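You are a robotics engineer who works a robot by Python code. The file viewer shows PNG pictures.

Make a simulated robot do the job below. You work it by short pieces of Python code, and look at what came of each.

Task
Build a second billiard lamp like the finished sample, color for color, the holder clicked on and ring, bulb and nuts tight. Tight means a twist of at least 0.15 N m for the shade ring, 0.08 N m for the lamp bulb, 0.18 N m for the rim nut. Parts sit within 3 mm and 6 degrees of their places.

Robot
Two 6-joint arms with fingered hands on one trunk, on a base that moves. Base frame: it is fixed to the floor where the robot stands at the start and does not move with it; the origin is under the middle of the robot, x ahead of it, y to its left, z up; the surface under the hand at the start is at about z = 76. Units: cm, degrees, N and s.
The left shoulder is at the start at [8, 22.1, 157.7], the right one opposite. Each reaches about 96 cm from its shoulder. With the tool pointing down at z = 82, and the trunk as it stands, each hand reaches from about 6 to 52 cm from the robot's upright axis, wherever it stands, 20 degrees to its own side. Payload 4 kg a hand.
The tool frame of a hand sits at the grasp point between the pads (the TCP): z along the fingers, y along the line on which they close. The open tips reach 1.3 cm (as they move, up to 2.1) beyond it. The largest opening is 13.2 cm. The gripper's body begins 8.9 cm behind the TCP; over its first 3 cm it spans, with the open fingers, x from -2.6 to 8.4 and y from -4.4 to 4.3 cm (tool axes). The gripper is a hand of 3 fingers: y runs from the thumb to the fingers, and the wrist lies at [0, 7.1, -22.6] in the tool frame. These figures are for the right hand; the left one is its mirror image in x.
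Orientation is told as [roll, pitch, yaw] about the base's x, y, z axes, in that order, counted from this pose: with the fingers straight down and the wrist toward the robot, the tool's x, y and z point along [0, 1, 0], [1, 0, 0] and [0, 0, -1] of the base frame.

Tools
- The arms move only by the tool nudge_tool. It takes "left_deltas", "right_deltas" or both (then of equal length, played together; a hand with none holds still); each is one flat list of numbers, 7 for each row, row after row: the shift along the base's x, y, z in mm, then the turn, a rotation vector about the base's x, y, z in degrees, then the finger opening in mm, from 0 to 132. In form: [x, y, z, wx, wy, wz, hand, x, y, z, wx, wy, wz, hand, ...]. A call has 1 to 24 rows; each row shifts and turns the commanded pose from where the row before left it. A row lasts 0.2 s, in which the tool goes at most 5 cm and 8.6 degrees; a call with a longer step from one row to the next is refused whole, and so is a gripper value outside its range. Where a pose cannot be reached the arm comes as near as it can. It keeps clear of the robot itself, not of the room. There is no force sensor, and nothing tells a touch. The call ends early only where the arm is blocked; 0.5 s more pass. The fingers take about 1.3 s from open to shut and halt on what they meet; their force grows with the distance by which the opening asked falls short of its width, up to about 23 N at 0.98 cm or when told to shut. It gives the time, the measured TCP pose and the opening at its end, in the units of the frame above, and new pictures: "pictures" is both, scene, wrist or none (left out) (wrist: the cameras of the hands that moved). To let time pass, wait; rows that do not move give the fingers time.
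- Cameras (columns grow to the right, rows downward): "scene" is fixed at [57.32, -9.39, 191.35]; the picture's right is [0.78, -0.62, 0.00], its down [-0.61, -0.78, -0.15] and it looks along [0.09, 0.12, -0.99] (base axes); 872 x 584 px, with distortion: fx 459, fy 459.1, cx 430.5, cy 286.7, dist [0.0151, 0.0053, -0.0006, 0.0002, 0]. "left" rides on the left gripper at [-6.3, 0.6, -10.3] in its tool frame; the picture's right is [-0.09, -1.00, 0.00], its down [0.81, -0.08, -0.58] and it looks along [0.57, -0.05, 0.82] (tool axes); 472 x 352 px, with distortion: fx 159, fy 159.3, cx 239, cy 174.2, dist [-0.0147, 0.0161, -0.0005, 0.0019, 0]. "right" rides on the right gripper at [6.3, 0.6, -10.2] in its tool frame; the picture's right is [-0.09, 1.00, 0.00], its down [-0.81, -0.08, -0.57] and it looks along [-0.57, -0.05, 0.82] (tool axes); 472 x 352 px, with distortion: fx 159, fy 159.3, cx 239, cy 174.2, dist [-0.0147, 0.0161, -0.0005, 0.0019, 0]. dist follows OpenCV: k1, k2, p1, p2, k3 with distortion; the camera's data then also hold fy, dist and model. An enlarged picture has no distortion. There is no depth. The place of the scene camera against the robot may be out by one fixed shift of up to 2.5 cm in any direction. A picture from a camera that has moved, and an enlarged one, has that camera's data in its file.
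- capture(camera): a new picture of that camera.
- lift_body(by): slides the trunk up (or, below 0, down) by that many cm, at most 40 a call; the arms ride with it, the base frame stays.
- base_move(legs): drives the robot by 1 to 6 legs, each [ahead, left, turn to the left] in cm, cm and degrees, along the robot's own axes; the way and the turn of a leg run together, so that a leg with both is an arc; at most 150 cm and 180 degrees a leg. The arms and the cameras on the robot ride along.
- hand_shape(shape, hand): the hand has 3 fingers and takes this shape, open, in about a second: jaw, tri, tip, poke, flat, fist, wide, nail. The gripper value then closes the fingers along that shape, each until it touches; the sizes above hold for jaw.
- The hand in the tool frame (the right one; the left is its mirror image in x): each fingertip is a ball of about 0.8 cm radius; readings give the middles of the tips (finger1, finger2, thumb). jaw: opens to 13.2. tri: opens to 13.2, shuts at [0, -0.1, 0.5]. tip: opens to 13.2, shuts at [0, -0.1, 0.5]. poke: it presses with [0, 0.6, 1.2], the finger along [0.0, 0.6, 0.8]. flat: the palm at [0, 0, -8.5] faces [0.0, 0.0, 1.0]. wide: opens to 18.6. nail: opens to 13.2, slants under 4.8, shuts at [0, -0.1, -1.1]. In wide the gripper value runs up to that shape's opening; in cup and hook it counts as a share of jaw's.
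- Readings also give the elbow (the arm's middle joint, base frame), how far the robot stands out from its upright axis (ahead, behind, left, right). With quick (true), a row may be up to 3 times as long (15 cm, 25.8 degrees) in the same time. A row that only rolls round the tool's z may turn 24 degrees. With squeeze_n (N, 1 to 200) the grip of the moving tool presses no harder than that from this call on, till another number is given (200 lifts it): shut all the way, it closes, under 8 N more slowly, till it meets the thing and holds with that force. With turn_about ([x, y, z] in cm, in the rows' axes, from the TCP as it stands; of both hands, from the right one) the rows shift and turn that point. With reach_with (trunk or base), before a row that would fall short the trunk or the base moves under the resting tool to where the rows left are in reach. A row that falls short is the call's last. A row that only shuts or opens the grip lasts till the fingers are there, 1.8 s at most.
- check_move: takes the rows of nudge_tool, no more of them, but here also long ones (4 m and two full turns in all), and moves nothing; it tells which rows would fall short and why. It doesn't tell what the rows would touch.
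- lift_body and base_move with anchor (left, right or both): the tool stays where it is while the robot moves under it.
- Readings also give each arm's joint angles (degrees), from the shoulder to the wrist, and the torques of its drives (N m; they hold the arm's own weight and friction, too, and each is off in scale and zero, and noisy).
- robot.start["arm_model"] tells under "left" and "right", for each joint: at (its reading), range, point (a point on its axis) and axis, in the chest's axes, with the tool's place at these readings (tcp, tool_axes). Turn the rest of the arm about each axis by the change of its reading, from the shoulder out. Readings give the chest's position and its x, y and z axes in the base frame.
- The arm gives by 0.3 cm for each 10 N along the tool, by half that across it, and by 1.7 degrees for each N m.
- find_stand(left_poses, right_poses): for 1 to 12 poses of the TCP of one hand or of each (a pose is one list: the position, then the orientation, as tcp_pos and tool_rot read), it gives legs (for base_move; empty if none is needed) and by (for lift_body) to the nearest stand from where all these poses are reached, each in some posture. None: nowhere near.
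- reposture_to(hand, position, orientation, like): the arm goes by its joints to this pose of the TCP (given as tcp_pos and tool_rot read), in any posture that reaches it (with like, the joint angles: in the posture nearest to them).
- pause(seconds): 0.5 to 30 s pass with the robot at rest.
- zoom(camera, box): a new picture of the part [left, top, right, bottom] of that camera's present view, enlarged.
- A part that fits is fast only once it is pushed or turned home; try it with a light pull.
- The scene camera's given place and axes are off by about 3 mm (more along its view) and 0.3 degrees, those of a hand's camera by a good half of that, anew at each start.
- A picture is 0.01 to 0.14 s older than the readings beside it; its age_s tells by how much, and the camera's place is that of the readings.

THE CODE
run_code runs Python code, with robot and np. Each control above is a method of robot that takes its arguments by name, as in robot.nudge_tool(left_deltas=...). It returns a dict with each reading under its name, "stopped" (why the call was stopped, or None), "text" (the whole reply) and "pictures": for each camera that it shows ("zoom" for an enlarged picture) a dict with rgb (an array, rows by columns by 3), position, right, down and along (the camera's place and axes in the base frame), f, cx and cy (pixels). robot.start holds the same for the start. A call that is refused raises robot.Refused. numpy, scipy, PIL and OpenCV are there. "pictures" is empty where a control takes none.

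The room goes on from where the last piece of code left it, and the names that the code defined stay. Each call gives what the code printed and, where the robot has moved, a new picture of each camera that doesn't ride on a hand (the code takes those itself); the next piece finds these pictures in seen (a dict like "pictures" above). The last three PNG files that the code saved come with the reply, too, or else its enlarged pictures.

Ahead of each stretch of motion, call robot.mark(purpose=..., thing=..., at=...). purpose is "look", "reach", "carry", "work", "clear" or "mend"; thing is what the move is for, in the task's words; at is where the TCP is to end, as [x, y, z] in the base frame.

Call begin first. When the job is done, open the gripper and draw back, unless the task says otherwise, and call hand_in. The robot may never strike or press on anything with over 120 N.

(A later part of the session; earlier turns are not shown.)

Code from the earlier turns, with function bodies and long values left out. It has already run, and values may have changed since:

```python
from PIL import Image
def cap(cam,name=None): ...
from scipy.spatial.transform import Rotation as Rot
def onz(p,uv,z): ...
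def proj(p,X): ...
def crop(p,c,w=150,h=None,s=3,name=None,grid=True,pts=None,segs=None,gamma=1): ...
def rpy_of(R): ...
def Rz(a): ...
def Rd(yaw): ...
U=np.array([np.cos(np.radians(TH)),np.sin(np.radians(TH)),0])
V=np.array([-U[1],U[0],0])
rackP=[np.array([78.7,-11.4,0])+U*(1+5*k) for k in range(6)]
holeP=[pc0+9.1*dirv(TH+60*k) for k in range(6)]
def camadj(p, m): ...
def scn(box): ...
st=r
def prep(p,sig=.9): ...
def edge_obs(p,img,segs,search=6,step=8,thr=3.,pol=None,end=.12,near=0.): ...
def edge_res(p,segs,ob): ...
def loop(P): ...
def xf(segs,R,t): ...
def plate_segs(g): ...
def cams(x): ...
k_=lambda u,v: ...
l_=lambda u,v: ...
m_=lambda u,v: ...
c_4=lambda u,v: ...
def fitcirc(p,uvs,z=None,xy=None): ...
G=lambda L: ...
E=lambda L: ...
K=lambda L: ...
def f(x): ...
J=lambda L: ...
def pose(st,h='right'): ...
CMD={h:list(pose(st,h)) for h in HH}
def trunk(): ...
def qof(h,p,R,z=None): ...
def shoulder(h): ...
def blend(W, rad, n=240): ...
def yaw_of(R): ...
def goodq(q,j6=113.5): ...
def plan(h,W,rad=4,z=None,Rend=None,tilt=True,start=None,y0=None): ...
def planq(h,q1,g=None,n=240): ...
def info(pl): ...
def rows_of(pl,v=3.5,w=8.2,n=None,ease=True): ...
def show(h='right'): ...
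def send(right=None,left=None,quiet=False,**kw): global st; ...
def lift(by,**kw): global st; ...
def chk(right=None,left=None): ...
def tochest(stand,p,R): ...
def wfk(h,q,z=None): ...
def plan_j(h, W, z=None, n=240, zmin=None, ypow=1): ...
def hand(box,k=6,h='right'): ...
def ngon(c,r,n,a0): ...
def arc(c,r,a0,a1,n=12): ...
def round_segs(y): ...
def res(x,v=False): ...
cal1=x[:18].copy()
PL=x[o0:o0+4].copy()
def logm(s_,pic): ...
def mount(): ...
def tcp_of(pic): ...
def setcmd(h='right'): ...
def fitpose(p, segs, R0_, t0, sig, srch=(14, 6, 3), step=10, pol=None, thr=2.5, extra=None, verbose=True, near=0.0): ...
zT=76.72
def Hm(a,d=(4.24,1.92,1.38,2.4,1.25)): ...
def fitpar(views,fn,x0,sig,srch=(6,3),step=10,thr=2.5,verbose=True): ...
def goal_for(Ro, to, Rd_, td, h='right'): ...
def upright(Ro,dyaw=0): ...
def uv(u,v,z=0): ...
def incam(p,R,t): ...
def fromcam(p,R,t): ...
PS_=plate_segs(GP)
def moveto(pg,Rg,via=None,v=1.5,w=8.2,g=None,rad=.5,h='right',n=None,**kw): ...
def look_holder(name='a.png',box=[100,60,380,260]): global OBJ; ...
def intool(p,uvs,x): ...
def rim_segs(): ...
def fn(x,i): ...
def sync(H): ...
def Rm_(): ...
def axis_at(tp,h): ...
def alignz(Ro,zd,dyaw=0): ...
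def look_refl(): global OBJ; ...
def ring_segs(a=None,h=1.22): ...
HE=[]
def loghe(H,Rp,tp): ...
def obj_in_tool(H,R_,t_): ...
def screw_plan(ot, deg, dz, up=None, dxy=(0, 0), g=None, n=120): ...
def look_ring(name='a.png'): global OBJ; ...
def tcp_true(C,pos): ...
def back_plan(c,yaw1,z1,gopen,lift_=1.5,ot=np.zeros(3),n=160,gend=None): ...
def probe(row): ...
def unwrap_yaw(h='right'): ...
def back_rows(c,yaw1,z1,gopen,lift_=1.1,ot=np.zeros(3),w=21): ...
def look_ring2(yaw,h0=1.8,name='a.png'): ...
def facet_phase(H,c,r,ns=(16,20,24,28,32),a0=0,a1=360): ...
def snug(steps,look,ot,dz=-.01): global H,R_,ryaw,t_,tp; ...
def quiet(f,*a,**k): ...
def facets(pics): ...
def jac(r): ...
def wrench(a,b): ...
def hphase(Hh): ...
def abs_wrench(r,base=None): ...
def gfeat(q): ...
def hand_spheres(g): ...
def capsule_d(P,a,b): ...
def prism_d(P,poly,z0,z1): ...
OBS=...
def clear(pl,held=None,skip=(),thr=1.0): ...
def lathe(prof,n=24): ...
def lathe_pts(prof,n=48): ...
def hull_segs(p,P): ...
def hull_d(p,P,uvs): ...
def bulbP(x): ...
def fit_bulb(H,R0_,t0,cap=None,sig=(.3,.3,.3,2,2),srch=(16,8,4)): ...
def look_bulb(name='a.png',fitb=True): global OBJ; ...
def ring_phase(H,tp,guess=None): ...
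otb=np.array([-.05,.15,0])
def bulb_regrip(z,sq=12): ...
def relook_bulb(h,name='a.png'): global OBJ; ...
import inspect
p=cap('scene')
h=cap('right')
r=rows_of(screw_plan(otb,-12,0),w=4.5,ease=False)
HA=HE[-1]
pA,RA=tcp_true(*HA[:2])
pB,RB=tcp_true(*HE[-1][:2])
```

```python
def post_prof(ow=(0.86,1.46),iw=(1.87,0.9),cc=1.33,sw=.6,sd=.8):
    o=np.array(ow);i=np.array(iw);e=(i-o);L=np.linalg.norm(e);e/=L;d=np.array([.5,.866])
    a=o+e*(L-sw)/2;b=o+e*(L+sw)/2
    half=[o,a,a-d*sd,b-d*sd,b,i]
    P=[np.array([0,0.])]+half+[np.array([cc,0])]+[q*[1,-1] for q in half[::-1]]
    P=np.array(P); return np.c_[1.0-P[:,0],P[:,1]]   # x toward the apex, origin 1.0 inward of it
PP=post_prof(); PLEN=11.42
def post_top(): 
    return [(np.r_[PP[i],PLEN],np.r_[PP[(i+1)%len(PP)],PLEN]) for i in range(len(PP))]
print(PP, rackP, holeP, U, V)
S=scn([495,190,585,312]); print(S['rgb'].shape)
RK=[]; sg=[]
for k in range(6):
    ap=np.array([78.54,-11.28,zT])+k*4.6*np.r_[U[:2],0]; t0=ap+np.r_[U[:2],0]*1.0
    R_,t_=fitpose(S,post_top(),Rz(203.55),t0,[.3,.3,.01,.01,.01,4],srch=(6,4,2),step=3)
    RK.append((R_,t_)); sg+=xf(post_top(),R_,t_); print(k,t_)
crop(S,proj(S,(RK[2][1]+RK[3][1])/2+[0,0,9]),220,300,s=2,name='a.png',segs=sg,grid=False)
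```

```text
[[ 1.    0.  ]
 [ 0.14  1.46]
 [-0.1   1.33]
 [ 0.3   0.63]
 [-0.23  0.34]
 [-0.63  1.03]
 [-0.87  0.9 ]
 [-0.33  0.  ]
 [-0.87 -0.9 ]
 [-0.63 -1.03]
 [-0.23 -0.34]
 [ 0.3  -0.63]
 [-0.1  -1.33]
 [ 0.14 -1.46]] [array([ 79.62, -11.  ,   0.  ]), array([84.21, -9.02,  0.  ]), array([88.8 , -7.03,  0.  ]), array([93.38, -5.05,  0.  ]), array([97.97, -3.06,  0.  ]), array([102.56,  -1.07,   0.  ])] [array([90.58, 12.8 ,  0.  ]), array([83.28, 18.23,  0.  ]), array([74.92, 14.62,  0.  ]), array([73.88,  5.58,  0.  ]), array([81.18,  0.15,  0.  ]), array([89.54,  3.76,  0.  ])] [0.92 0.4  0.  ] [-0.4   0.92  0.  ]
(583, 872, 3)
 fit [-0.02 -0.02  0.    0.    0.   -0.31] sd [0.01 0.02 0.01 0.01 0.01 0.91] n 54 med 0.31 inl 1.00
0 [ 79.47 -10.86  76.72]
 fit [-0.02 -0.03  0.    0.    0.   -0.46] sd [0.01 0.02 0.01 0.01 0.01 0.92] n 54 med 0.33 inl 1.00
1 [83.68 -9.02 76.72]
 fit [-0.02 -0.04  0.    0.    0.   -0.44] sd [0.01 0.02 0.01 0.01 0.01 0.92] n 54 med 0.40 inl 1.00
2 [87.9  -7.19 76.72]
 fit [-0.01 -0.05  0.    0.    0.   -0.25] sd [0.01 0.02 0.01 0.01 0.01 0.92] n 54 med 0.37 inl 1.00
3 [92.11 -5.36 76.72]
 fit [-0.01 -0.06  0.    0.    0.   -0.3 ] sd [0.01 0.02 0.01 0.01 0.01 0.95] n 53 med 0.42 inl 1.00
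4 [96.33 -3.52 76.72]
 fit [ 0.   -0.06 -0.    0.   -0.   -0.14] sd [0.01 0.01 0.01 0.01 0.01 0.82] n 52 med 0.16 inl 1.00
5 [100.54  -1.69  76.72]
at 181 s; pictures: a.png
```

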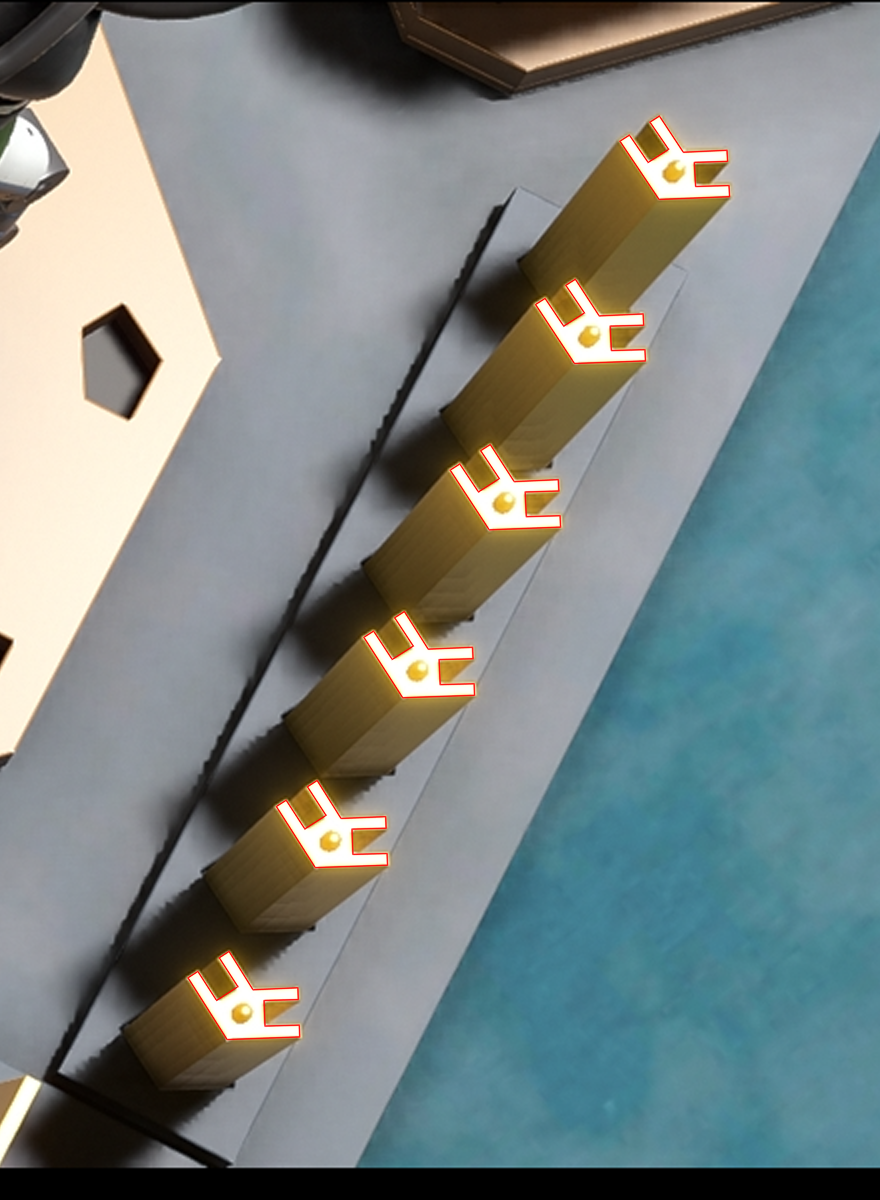

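```python
def cyl(c,r,ztop):
    c=np.array(c[:2],float)
    def f(P):
        d=np.linalg.norm(P[:,:2]-c,axis=1)-r; h=P[:,2]-ztop
        return np.where((d>0)&(h>0),np.hypot(d,h),np.maximum(d,h))
    return f
def prism(poly,R,t,H):
    poly=np.array(poly,float)
    def f(P):
        Q=(P-t)@R; q=Q[:,:2]; A=poly; B=np.roll(poly,-1,0); E=B-A
        s=np.clip(((q[:,None]-A)*E).sum(2)/(E*E).sum(1),0,1); d=np.linalg.norm(q[:,None]-A-s[...,None]*E,axis=2).min(1)
        cr=((A[:,1]>q[:,None,1])!=(B[:,1]>q[:,None,1]))&(q[:,None,0]<A[:,0]+(q[:,None,1]-A[:,1])*E[:,0]/np.where(E[:,1]==0,1e-9,E[:,1]))
        d=np.where(cr.sum(1)%2==1,-d,d); h=Q[:,2]-H
        return np.where((d>0)&(h>0),np.hypot(d,h),np.maximum(d,h))
    return f
PO=PP[[0,1,6,7,8,13]]
def post_obs(R,t):
    a=prism(PO,R,t,PLEN); b=cyl(t+R@[.34,0,PLEN],.25,t[2]+PLEN+.6); return lambda P:np.minimum(a(P),b(P))
for k in range(6): OBS['rack%d'%k]=post_obs(*RK[k])
OBS['bulb']=lambda P:np.minimum(np.linalg.norm(P-(PL[:3]+[0,0,7.25]),axis=1)-2.25,cyl(PL,5.25,82.)(P))
OBS['rackbar']=prism([[-2.5,-2.3],[25.5,-2.3],[25.5,2.3],[-2.5,2.3]],Rz(23.55),RK[0][1],1.3)
OBS['panes']=prism([[-4.3,-.3],[26.2,-.3],[26.2,6.3],[-4.3,6.3]],Rz(23.55),np.array([53.05,-24.65,zT]),9.95)
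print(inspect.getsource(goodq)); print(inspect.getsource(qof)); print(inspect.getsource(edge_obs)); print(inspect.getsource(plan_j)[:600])
t5=RK[5][1]
pl=plan('right',[[*CMD['right'][0][:2],96,-12,48],[t5[0],t5[1],102,-156.45,21]],rad=5)
info(pl); clear(pl); r=rows_of(pl,v=3.5); print(len(r)); chk(r)
```

```text
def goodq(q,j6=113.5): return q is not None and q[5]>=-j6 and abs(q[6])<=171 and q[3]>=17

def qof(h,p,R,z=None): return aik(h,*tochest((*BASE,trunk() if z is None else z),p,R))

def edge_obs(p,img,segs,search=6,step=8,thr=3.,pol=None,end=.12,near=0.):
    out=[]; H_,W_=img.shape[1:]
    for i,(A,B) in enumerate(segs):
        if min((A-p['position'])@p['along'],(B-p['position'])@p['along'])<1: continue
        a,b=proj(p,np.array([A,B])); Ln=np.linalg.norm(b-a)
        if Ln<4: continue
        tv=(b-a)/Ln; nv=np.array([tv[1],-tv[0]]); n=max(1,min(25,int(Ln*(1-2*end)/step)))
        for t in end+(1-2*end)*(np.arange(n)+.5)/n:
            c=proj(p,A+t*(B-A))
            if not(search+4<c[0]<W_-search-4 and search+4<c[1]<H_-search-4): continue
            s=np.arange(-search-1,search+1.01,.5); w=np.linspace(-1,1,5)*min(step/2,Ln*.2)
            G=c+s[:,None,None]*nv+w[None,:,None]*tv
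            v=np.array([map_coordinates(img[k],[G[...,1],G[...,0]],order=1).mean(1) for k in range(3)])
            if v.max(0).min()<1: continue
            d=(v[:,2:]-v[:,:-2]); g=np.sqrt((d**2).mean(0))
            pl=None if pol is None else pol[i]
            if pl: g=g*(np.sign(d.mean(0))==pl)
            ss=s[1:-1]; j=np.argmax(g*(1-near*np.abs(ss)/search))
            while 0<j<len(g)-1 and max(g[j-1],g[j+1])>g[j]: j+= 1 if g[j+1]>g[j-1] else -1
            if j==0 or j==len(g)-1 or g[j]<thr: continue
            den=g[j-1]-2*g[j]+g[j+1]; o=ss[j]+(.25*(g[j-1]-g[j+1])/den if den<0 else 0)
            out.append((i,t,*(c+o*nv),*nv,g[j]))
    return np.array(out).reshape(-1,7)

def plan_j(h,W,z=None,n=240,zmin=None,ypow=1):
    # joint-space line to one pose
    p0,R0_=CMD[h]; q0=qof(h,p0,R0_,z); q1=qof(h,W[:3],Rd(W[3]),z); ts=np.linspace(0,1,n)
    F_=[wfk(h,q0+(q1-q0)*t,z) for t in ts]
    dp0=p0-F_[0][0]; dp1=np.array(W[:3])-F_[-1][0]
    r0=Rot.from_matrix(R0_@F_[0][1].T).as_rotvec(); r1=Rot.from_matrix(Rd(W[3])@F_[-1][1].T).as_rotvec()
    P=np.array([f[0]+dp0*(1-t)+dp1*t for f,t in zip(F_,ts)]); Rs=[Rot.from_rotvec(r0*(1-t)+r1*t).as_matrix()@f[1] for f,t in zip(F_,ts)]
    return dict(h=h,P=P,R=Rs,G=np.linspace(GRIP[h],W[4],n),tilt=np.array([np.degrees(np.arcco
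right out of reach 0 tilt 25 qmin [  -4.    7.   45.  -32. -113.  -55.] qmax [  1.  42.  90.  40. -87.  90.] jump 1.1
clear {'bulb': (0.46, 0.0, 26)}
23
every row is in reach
at 181 s; pictures: scene
```

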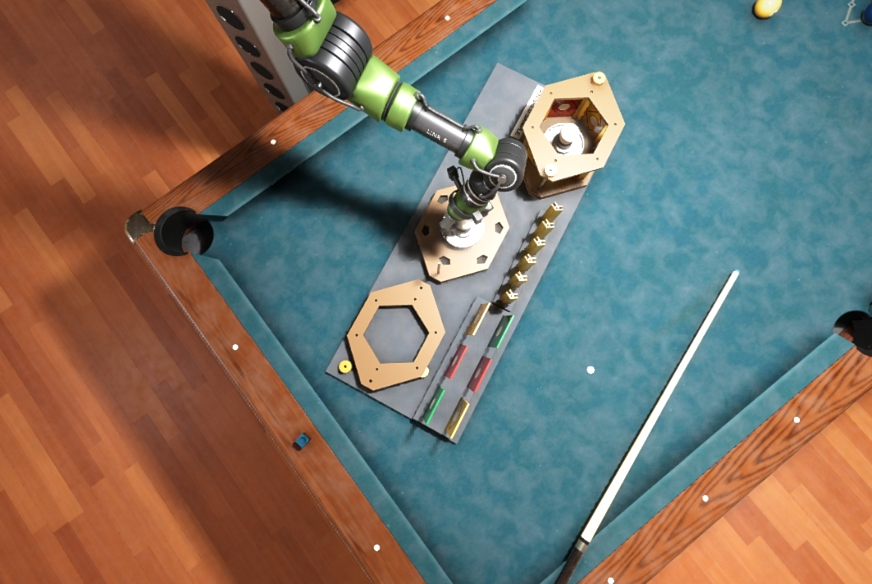

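```python
pl=plan('right',[[*CMD['right'][0][:2],94,-10,54],[t5[0],t5[1],100.2,-156.45,20]],rad=4)
info(pl); clear(pl); r=rows_of(pl,v=3.5); print(len(r))
robot.mark(purpose='reach',thing='post',at=[float(t5[0]),float(t5[1]),90.7])
send(r)
lift(-9.6)
H=hand([120,40,380,260],k=5)
sg=[]
for k in range(6): sg+=xf(post_top(),*RK[k])
crop(H,proj(H,t5+[0,0,9]),450,400,s=1.2,name='a.png',segs=sg,grid=False)
```

```text
right out of reach 0 tilt 22 qmin [  -4.   10.   38.  -32. -112.  -56.] qmax [  1.  43.  84.  40. -84.  88.] jump 1.1
clear {'bulb': (0.46, 0.0, 26)}
22
t 186.8 right [100.26  -1.83 100.02] [-0.2, 0.2, -156.4] w 1.89 | dev [-0.28 -0.14 -0.18] [ 0.26 -0.1   0.05] | trunk 155.6 q [ -0.7  42.2  41.5  40.3 -84.   87.2] tq [-0.95 20.77  7.77  0.85 -0.2   0.09]
t 188.6 right [100.29  -1.66  90.54] [-0.1, 0.1, -156.3] w 1.89 | dev [-0.25  0.03 -0.06] [ 0.13 -0.05  0.15] | trunk 146.23 q [ -0.7  42.1  41.6  40.3 -83.9  87.2] tq [-1.16 21.7   7.06  0.93 -0.06  0.  ]
at 189 s; pictures: scene, a.png
```

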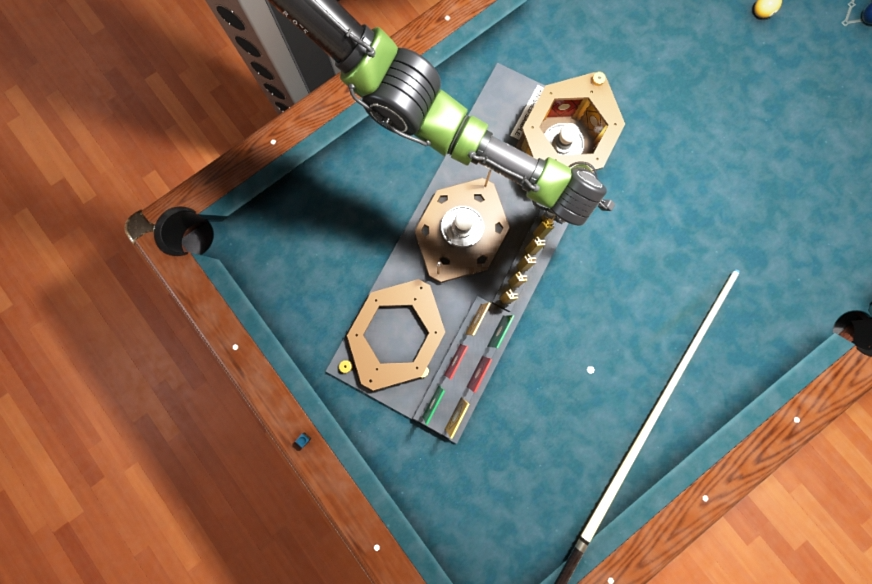

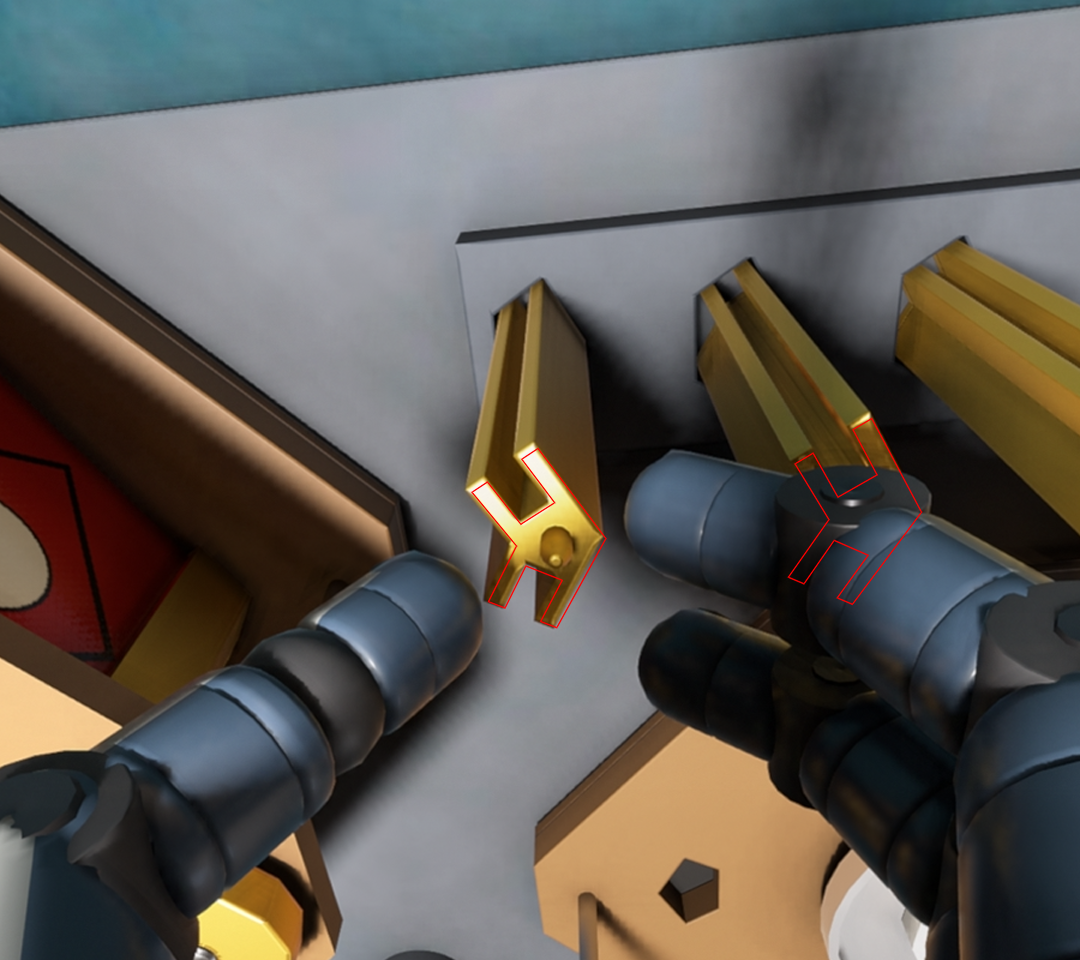

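```python
def hand_mask(H,Pw,g=None,pad=.12):
    # True where the world points are hidden behind the fingers
    p_,R_=tcp_of(camadj(H,-cal1[12:18])); g=st['right_width']*10 if g is None else g
    S=hand_spheres(g); C=p_+S[:,:3]@R_.T; o=H['position']; D=Pw-o; L=np.linalg.norm(D,axis=1); D=D/L[:,None]
    tt=np.clip((C-o)@D.T,0,L[None]); d=np.linalg.norm(o+tt[...,None]*D[None]-C[:,None],axis=2)
    keep=np.linalg.norm(C-o,axis=1)>5
    return (d[keep]<S[keep,3:4]+pad).any(0)
def vis_segs(H,segs,R,t,solids,n=16,hand_=True,zmin=None,pad=.12):
    out=[]; o=H['position']
    for A,B in segs:
        ts=np.linspace(0,1,n+1); m=(ts[1:]+ts[:-1])/2; P=(A+m[:,None]*(B-A))@R.T+t; ok=np.ones(n,bool)
        D=o-P; L=np.linalg.norm(D,axis=1,keepdims=True); D/=L
        s=np.r_[np.arange(.08,3,.08),np.arange(3,22,.15)]; Q=(P[:,None]+s[None,:,None]*D[:,None]); far=(s[None]>L)
        for f in solids: ok&=~((f(Q.reshape(-1,3)).reshape(n,-1)<-.012)&~far).any(1)
        if hand_: ok&=~hand_mask(H,P,pad=pad)
        if zmin is not None: ok&=P[:,2]>zmin
        i=0
        while i<n:
            if ok[i]:
                j=i
                while j<n and ok[j]: j+=1
                if j-i>=2: out.append((A+ts[i]*(B-A),A+ts[j]*(B-A)))
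                i=j
            else: i+=1
    return out
def post_edges(bottom=True):
    E=post_top()+[(np.r_[PP[i],0],np.r_[PP[i],PLEN]) for i in(0,1,2,5,6,8,9,12,13)]
    if bottom: E+=[(np.r_[PP[i],0],np.r_[PP[(i+1)%len(PP)],0]) for i in range(len(PP))]
    return E
def fit_post(H,R,t,sig=(.2,.2,.1,1.5,1.5,3),srch=(8,4,3),zmin=None,name='a.png',others=(),extra=[],s=None):
    for it in range(2):
        sol=[prism(PP,R,t,PLEN),cyl2(t+R@[.34,0,PLEN],.27,.6)]+list(others)
        sg=vis_segs(H,post_edges(zmin is None),R,t,sol,zmin=zmin)
        # fit about the top, where the fingers are
        top=np.array([0,0,PLEN]); sg2=[(a-top,b-top) for a,b in sg]
        R,tt=fitpose(H,sg2,R,t+R@top,sig,srch=srch if it==0 else srch[-2:],step=6,verbose=it==1,near=.3); t=tt-R@top
    if name:
        u=proj(H,np.array([t,t+R@top])); hh=max(150,np.abs(u[0]-u[1]).max()/2+110)
        crop(H,u.mean(0),hh*.8,hh,s=s or 500/hh,name=name,segs=xf(sg,R,t)+extra,grid=False,gamma=.8)
    return R,t
def cyl2(c,r,h):
    return lambda P:np.maximum(np.linalg.norm(P[:,:2]-c[:2],axis=1)-r,np.abs(P[:,2]-c[2]-h/2)-h/2)
H=hand([185,95,305,225],k=6)
R_,t_=fit_post(H,*RK[5],zmin=78.1)
print(t_,t_+R_[:,2]*PLEN,Rot.from_matrix(R_@Rz(203.55).T).as_rotvec(degrees=True)); print(tcp_of(camadj(H,-cal1[12:18]))[0],st['right_fingertips'])
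```

```text
fit [ 0.   -0.   -0.    0.03  0.01  0.05] sd [0.   0.02 0.04 0.25 0.05 0.19] n 169 med 0.68 inl 0.73
[100.62  -1.84  76.85] [100.62  -1.74  88.27] [-0.5  -0.02 -0.45]
[100.22  -1.73  90.6 ] [[1.17, 1.78, 0.49], [-1.18, 1.78, 0.46], [-0.02, -1.87, 0.37]]
at 189 s; pictures: a.png
```

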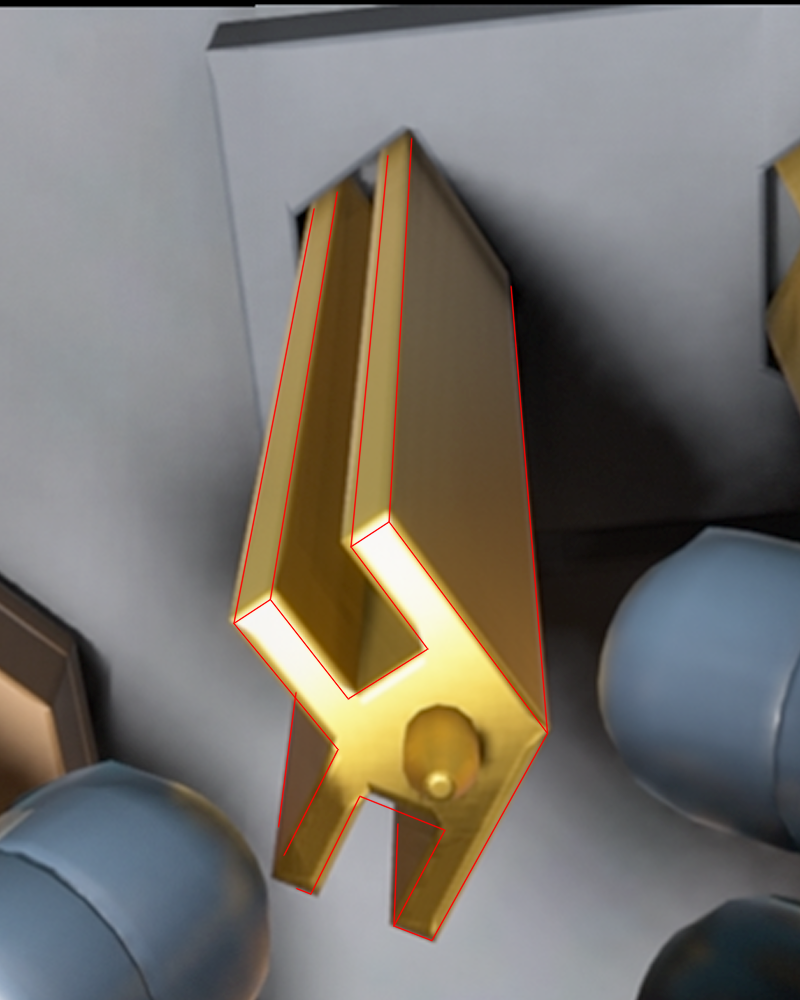

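```python
crop(H,proj(H,t_+R_[:,2]*PLEN),130,160,s=3.6,name='a.png',grid=True,gamma=1.3)
crop(H,proj(H,t_+R_[:,2]*1.3+R_@[0,0,0]),110,110,s=4.5,name='b.png',grid=True,gamma=.7)
print(H['f'],H['rgb'].shape)
```

```text
954 (780, 720, 3)
at 189 s; pictures: a.png, b.png
```

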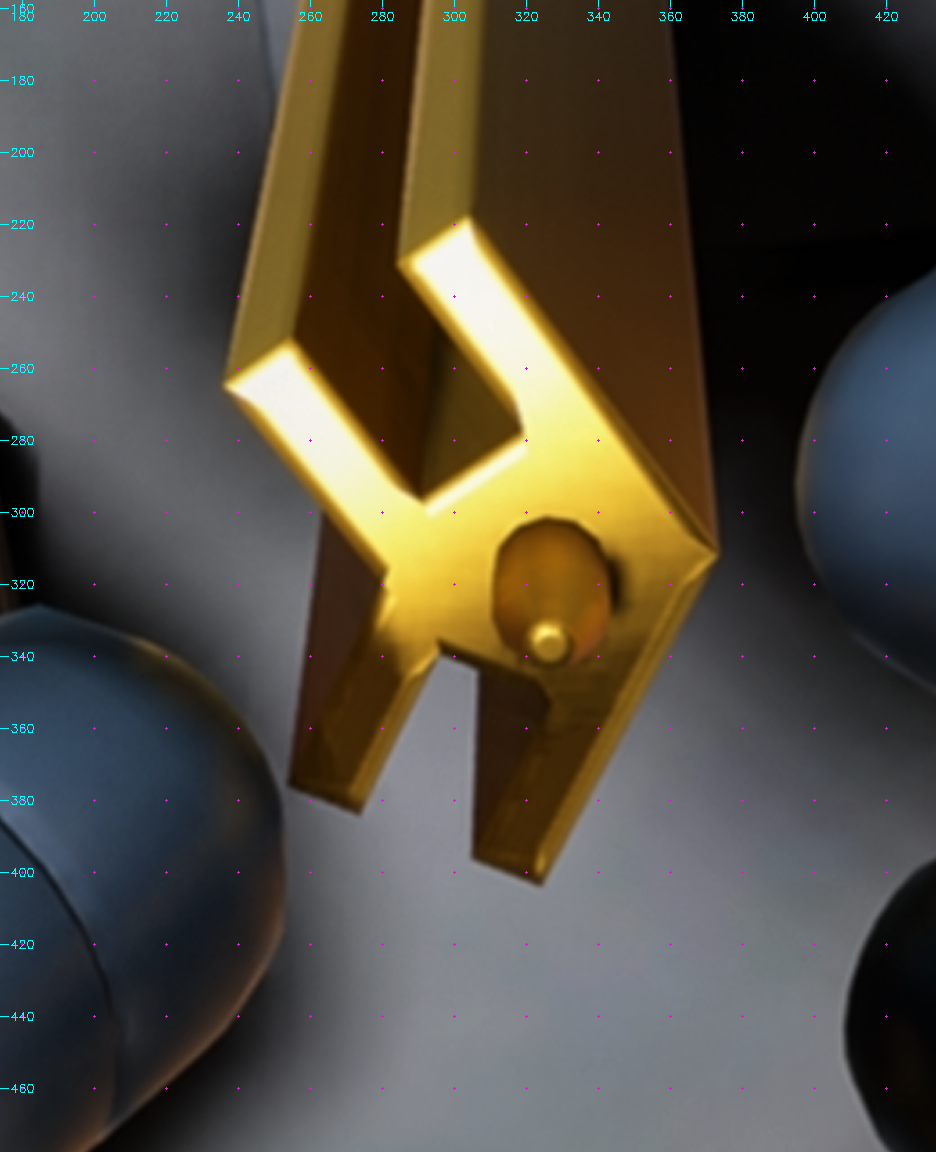

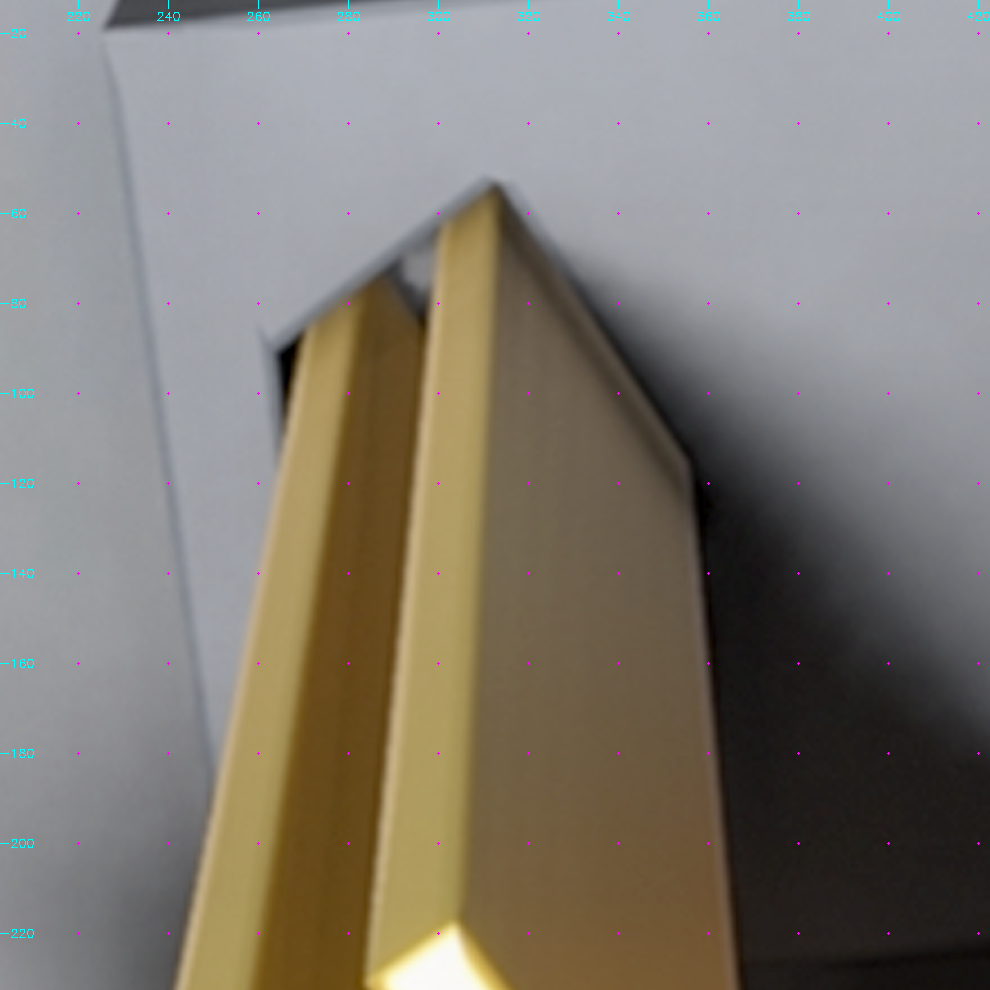

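```python
px=np.array([(373.8,311.5),(304.5,217),(284,230.5),(322,278),(291,298.5),(255.5,251),(235.5,264.5),(280,318),(254,376),(274,384),(296,338),(305,396.5),(324.5,403.5)])
for z in(88.14,88.3):
    Q=np.array([onz(H,u,z) for u in px]); Q=(Q-Q[0])@Rz(203.55); print(z,onz(H,px[0],z)); print(Q[:,:2].round(3).tolist())
    print('walls',np.linalg.norm(Q[1]-Q[2]),np.linalg.norm(Q[2]-Q[5]),np.linalg.norm(Q[5]-Q[6]),np.linalg.norm(Q[8]-Q[9]),np.linalg.norm(Q[9]-Q[11]),np.linalg.norm(Q[11]-Q[12]))
    print('pin',(onz(H,(327,316),z)-onz(H,px[0],z))@Rz(203.55))
np.set_printoptions(precision=3,suppress=True)
# hole outline on the plate for comparison
print([s for s in PS_ if np.linalg.norm(s[0][:2]-[9.2,0])<2.2])
```

```text
88.14 [99.67 -2.11 88.14]
[[0.0, 0.0], [-0.867, 1.522], [-1.174, 1.356], [-0.711, 0.598], [-1.194, 0.32], [-1.613, 1.094], [-1.926, 0.919], [-1.392, 0.024], [-1.91, -0.914], [-1.621, -1.083], [-1.193, -0.326], [-1.165, -1.351], [-0.873, -1.506]]
walls 0.34922417167598513 0.5112287714494171 0.35844447688870196 0.3356144299895214 0.5283011724723394 0.33064769021926027
pin [-0.7  -0.01  0.  ]
88.3 [99.7  -2.18 88.3 ]
[[0.0, 0.0], [-0.857, 1.504], [-1.16, 1.339], [-0.703, 0.59], [-1.179, 0.316], [-1.593, 1.08], [-1.902, 0.907], [-1.375, 0.024], [-1.887, -0.902], [-1.601, -1.069], [-1.178, -0.322], [-1.151, -1.334], [-0.862, -1.487]]
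walls 0.3448944082657765 0.504890436911335 0.35400039796606353 0.3314534033574731 0.5217511702913195 0.32654824239492997
pin [-0.69 -0.01  0.  ]
[(array([10.238,  0.   ,  0.   ]), array([9.332, 1.552, 0.   ])), (array([9.332, 1.552, 0.   ]), array([8.231, 0.931, 0.   ])), (array([8.231, 0.931, 0.   ]), array([ 8.231, -0.931,  0.   ])), (array([ 8.231, -0.931,  0.   ]), array([ 9.332, -1.552,  0.   ])), (array([ 9.332, -1.552,  0.   ]), array([10.238,  0.   ,  0.   ]))]
at 189 s; pictures: none, as the robot has not moved
```

```python
PP=post_prof(ow=(.862,1.493),iw=(1.895,.9),cc=1.375,sw=.51,sd=.89); PO=PP[[0,1,6,7,8,13]]
R_,t_=fit_post(H,*RK[5],zmin=78.1,sig=(.2,.2,.2,.5,.5,3))
top=t_+R_[:,2]*PLEN; pc,Rc=tcp_of(camadj(H,-cal1[12:18]))
print(top,Rot.from_matrix(R_@Rz(203.55).T).as_rotvec(degrees=True),pc,Rot.from_matrix(Rc@CMD['right'][1].T).as_rotvec(degrees=True))
GD=.55
d=top-[0,0,GD]-pc; print('shift',d)
pg=CMD['right'][0]+d; print(qof('right',pg,Rd(-156.45)))
for g in(20,18,14,8):
    clear(dict(P=np.array([RK[5][1]+[0,0,PLEN-GD]]),R=[Rd(-156.45)],G=[g]),thr=0)
    clear(dict(P=np.array([uv(9.18,0,0)*[1,1,0]+[0,0,77.45+PLEN-GD]]),R=[Rd(23.55)],G=[g]),thr=0)
```

```text
fit [ 0.     0.002  0.004  0.021 -0.003 -0.019] sd [0.003 0.015 0.032 0.197 0.048 0.134] n 195 med 0.41 inl 0.88
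[100.617  -1.753  88.248] [-0.263  0.034  0.134] [100.219  -1.727  90.597] [0.16  0.042 0.042]
shift [ 0.398 -0.026 -2.899]
[ -1.566  46.756   0.     27.738  40.963 -76.427  81.814]
clear {'rack4': (0.08, 0.0, 17), 'rack5': (0.48, 0.0, 26)}
clear {'rodA': (-0.01, 0.0, 6)}
clear {'rack4': (0.18, 0.0, 17), 'rack5': (0.4, 0.0, 26)}
clear {'rodA': (-0.03, 0.0, 6)}
clear {'rack4': (0.4, 0.0, 17), 'rack5': (0.22, 0.0, 26)}
clear {'rodA': (-0.04, 0.0, 6)}
clear {'rack4': (0.75, 0.0, 17), 'rack5': (-0.03, 0.0, 26)}
clear {'rodA': (0.0, 0.0, 6)}
at 189 s; pictures: a.png
```

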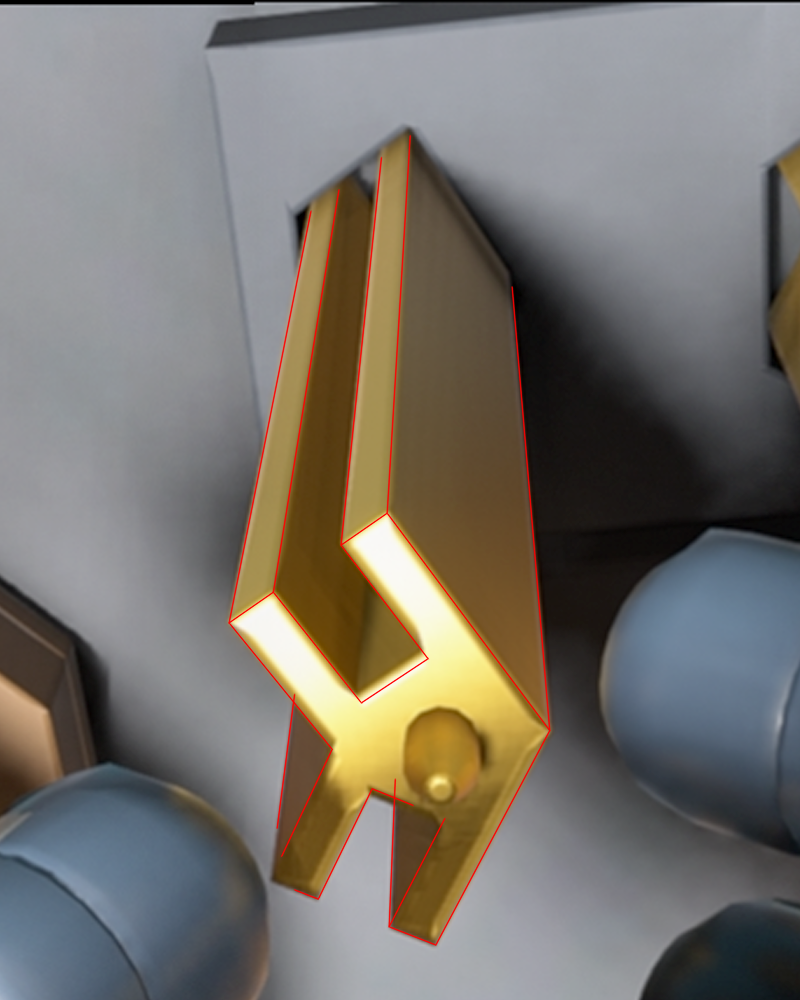

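```python
robot.mark(purpose='reach',thing='post',at=[float(x) for x in pg])
moveto(pg,Rd(-156.45),via=np.r_[pg[:2],pg[2]+2.3],v=1.0,g=16.5,rad=.3)
H=hand([185,90,305,225],k=6)
R_,t_=fit_post(H,R_,t_,zmin=78.1,sig=(.2,.2,.2,.5,.5,3))
Ro,to=obj_in_tool(H,R_,t_); print('top in tool',to+Ro[:,2]*PLEN,Ro[:,2],Ro[:,0],st['right_fingertips'])
```

```text
t 190.6 right [100.49  -1.7   87.58] [-0.1, 0.1, -156.3] w 1.62 | dev [-0.447  0.015 -0.121] [ 0.132 -0.052  0.15 ] | trunk 146.23 q [ -1.   46.3  28.6  41.3 -77.1  81.6] tq [-1.47 21.72  7.3   0.79 -0.25  0.13]
 fit [ 0.    -0.001 -0.001  0.02  -0.    -0.002] sd [0.002 0.012 0.018 0.156 0.033 0.103] n 220 med 0.37 inl 0.93
top in tool [-0.045 -0.041 -0.592] [-0.01  -0.001 -1.   ] [ 0.     1.    -0.001] [[1.24, 1.68, 0.5], [-1.23, 1.66, 0.54], [-0.05, -1.72, 0.45]]
at 191 s; pictures: scene, a.png
```

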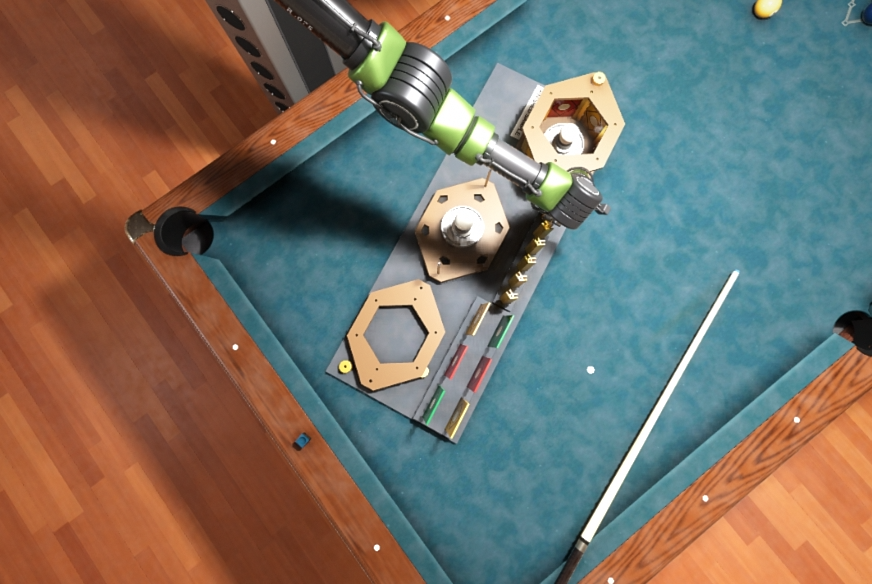

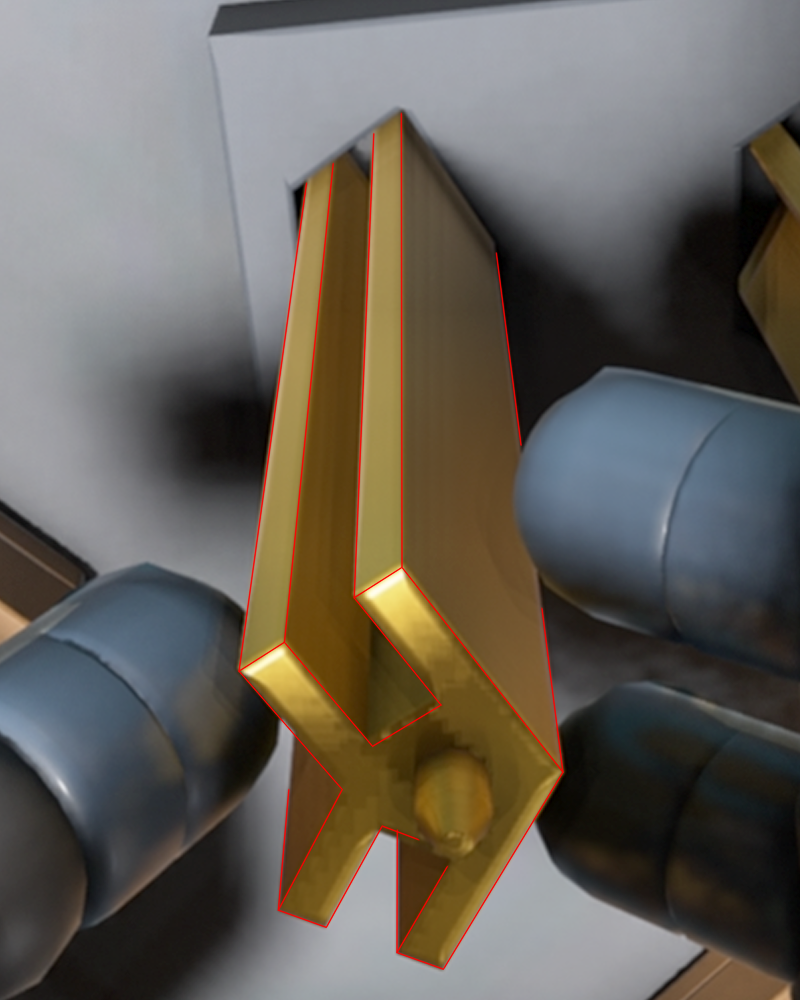

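```python
def post_in_hand(Ro,to,zmin=None,sig=(.15,.15,.15,2,2,3),name='a.png',srch=(12,6,3),others=()):
    H=hand([185,80,305,225],k=6); p_,Rt=tcp_of(camadj(H,-cal1[12:18]))
    R_,t_=fit_post(H,Rt@Ro,p_+Rt@to,zmin=zmin,sig=sig,name=name,srch=srch,others=others)
    Ro,to=obj_in_tool(H,R_,t_); print('top in tool',to+Ro[:,2]*PLEN,'foot',to,'tilt',np.degrees(Ro[:2,2]),'yaw %.1f'%np.degrees(Ro[0,0]))
    return H,Ro,to,R_,t_
send([[0,0,0,0,0,0,0]],squeeze_n=10)
H,Ro,to,R_,t_=post_in_hand(Ro,to,zmin=78.1); print(st['right_fingertips'])
```

```text
t 191.9 right [100.47  -1.71  87.55] [-0.2, 0.1, -156.3] w 0.71 | dev [-0.467  0.005 -0.151] [ 0.223 -0.011  0.15 ] | trunk 146.23 q [ -1.   46.3  28.5  41.3 -77.1  81.6] tq [-1.44 21.91  7.49  0.94 -0.23  0.13]
 fit [-0.     0.004  0.006  0.002 -0.002 -0.002] sd [0.002 0.012 0.018 0.178 0.032 0.11 ] n 203 med 0.33 inl 0.97
top in tool [ 0.015  0.047 -0.705] foot [ 0.092 -0.182 10.712] tilt [-0.382  1.147] yaw -1.1
[[1.17, 1.11, 0.51], [-1.17, 1.05, 0.48], [0.06, -1.1, 0.26]]
at 192 s; pictures: scene, a.png
```

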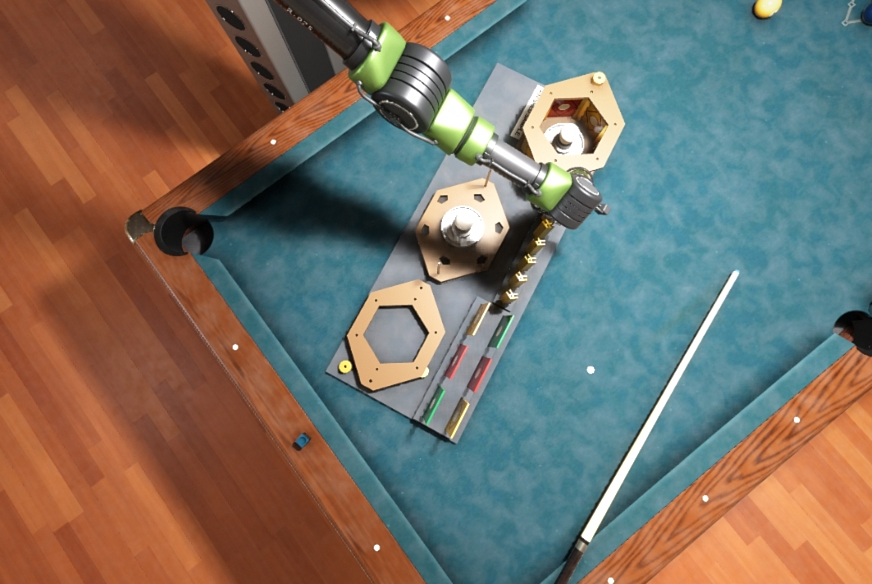

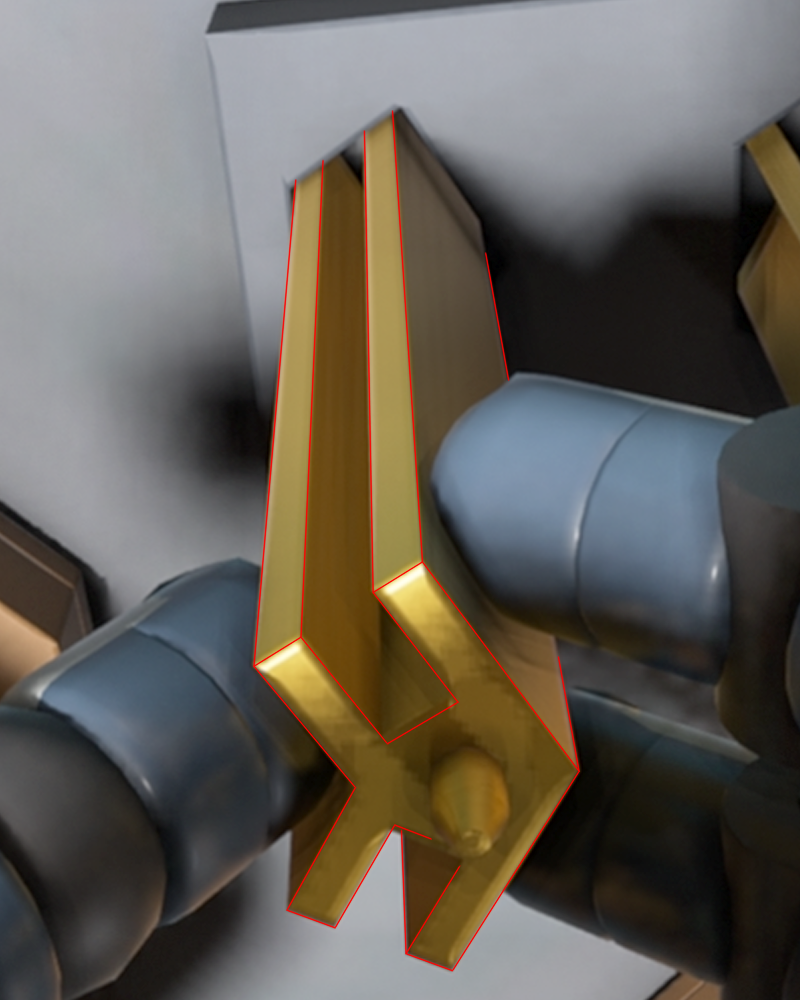

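```python
del OBS['rack5']
hp=uv(9.18*np.cos(np.radians(60)),9.18*np.sin(np.radians(60)),0)
robot.mark(purpose='carry',thing='post',at=[float(hp[0]),float(hp[1]),88.3])
send([[0,0,6,0,0,0,0],[0,0,10,0,0,0,0],[0,0,14,0,0,0,0]])
H,Ro,to,R_,t_=post_in_hand(Ro,to,sig=(.15,.15,.2,2,5,3),srch=(24,10,4)); print(st['right_fingertips'])
```

```text
t 193.9 right [100.72  -1.74  90.65] [-0.2, 0.2, -156.3] w 0.66 | dev [-0.217 -0.025 -0.051] [ 0.263 -0.103  0.15 ] | trunk 146.23 q [ -1.   42.9  40.4  40.4 -83.4  87.3] tq [-1.76 22.3   7.31  0.96 -0.06  0.06]
 fit [-0.    -0.001 -0.002 -0.01  -0.001 -0.004] sd [0.002 0.012 0.019 0.085 0.029 0.111] n 228 med 0.36 inl 0.97
top in tool [ 0.008  0.085 -0.688] foot [ 0.066 -0.532 10.714] tilt [-0.289  3.097] yaw -1.3
[[1.17, 1.11, 0.51], [-1.17, 1.05, 0.48], [0.06, -1.1, 0.26]]
at 194 s; pictures: scene, a.png
```

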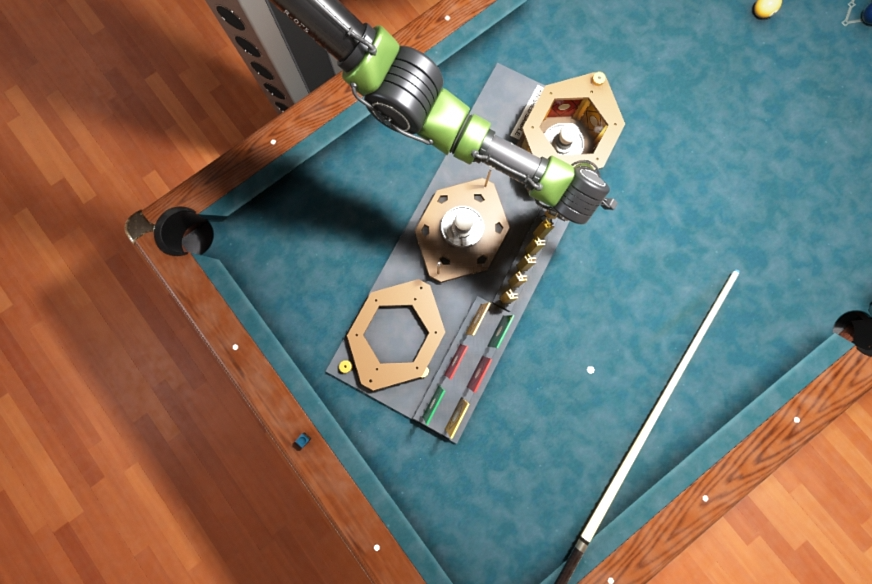

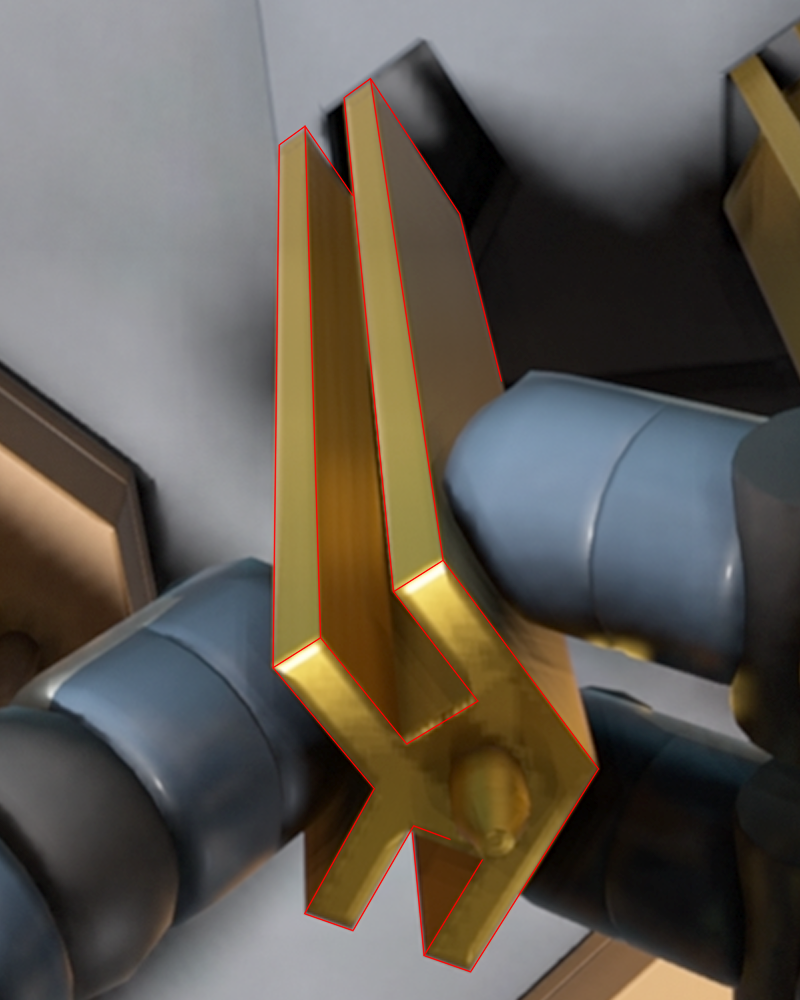

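```python
def hole_pose(k,h=0):
    a=np.radians(60*k); return Rz(PL[3]+60*k),uv(9.18*np.cos(a),9.18*np.sin(a),0)*[1,1,0]+[0,0,PL[2]+h]
def tcp_for(Ro,to,Rd_,td):
    R=Rd_@Ro.T; return td-R@to,R
def held_post(Ro,to): return np.array([[*(to+Ro[:,2]*s),1.5] for s in np.linspace(1.2,PLEN-2,7)])
print(uv(0,0,0))
Rh,th=hole_pose(1,.8); pg,Rg=tcp_for(Ro,to,Rh,th); print(pg,rpy_of(Rg))
p0=CMD['right'][0]
for zc in(93.5,94.5):
    pl=plan('right',[[p0[0]-1,p0[1]+.5,zc,-140,0],[88.6,13.0,zc,10,0],[pg[0],pg[1],zc-.5,76,0],[*pg,yaw_of(Rg),0]],rad=3,Rend=Rg)
    info(pl); clear(pl,held_post(Ro,to),thr=2); r=rows_of(pl,v=3); print(len(r)); chk(r)
```

```text
[82.252  9.458  0.   ]
[83.29  18.529 90.43 ] [-0.287 -3.102 84.921]
right out of reach 0 tilt 34 qmin [ -14.  -10.   40.  -40. -113. -143.] qmax [ -1.  44. 116.  40. -75.  87.] jump 1.3
clear {'rodA': (2.94, 0.61, 0), 'sample': (3.13, 0.14, 'held'), 'plate': (0.96, 0.99, 'held'), 'tray': (2.97, 0.0, 'held'), 'holder': (3.31, 0.76, 'held'), 'rack4': (1.54, 0.28, 'held'), 'bulb': (0.78, 0.78, 'held'), 'rackbar': (1.67, 0.0, 'held')}
33
every row is in reach
right out of reach 0 tilt 36 qmin [ -14.  -10.   40.  -41. -113. -143.] qmax [ -1.  44. 117.  40. -75.  87.] jump 1.3
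clear {'rodA': (3.48, 0.62, 12), 'sample': (3.2, 0.16, 'held'), 'plate': (1.04, 0.99, 'held'), 'tray': (2.97, 0.0, 'held'), 'rack4': (1.47, 0.29, 'held'), 'bulb': (1.63, 0.79, 'held'), 'rackbar': (1.67, 0.0, 'held')}
33
every row is in reach
at 194 s; pictures: scene
```

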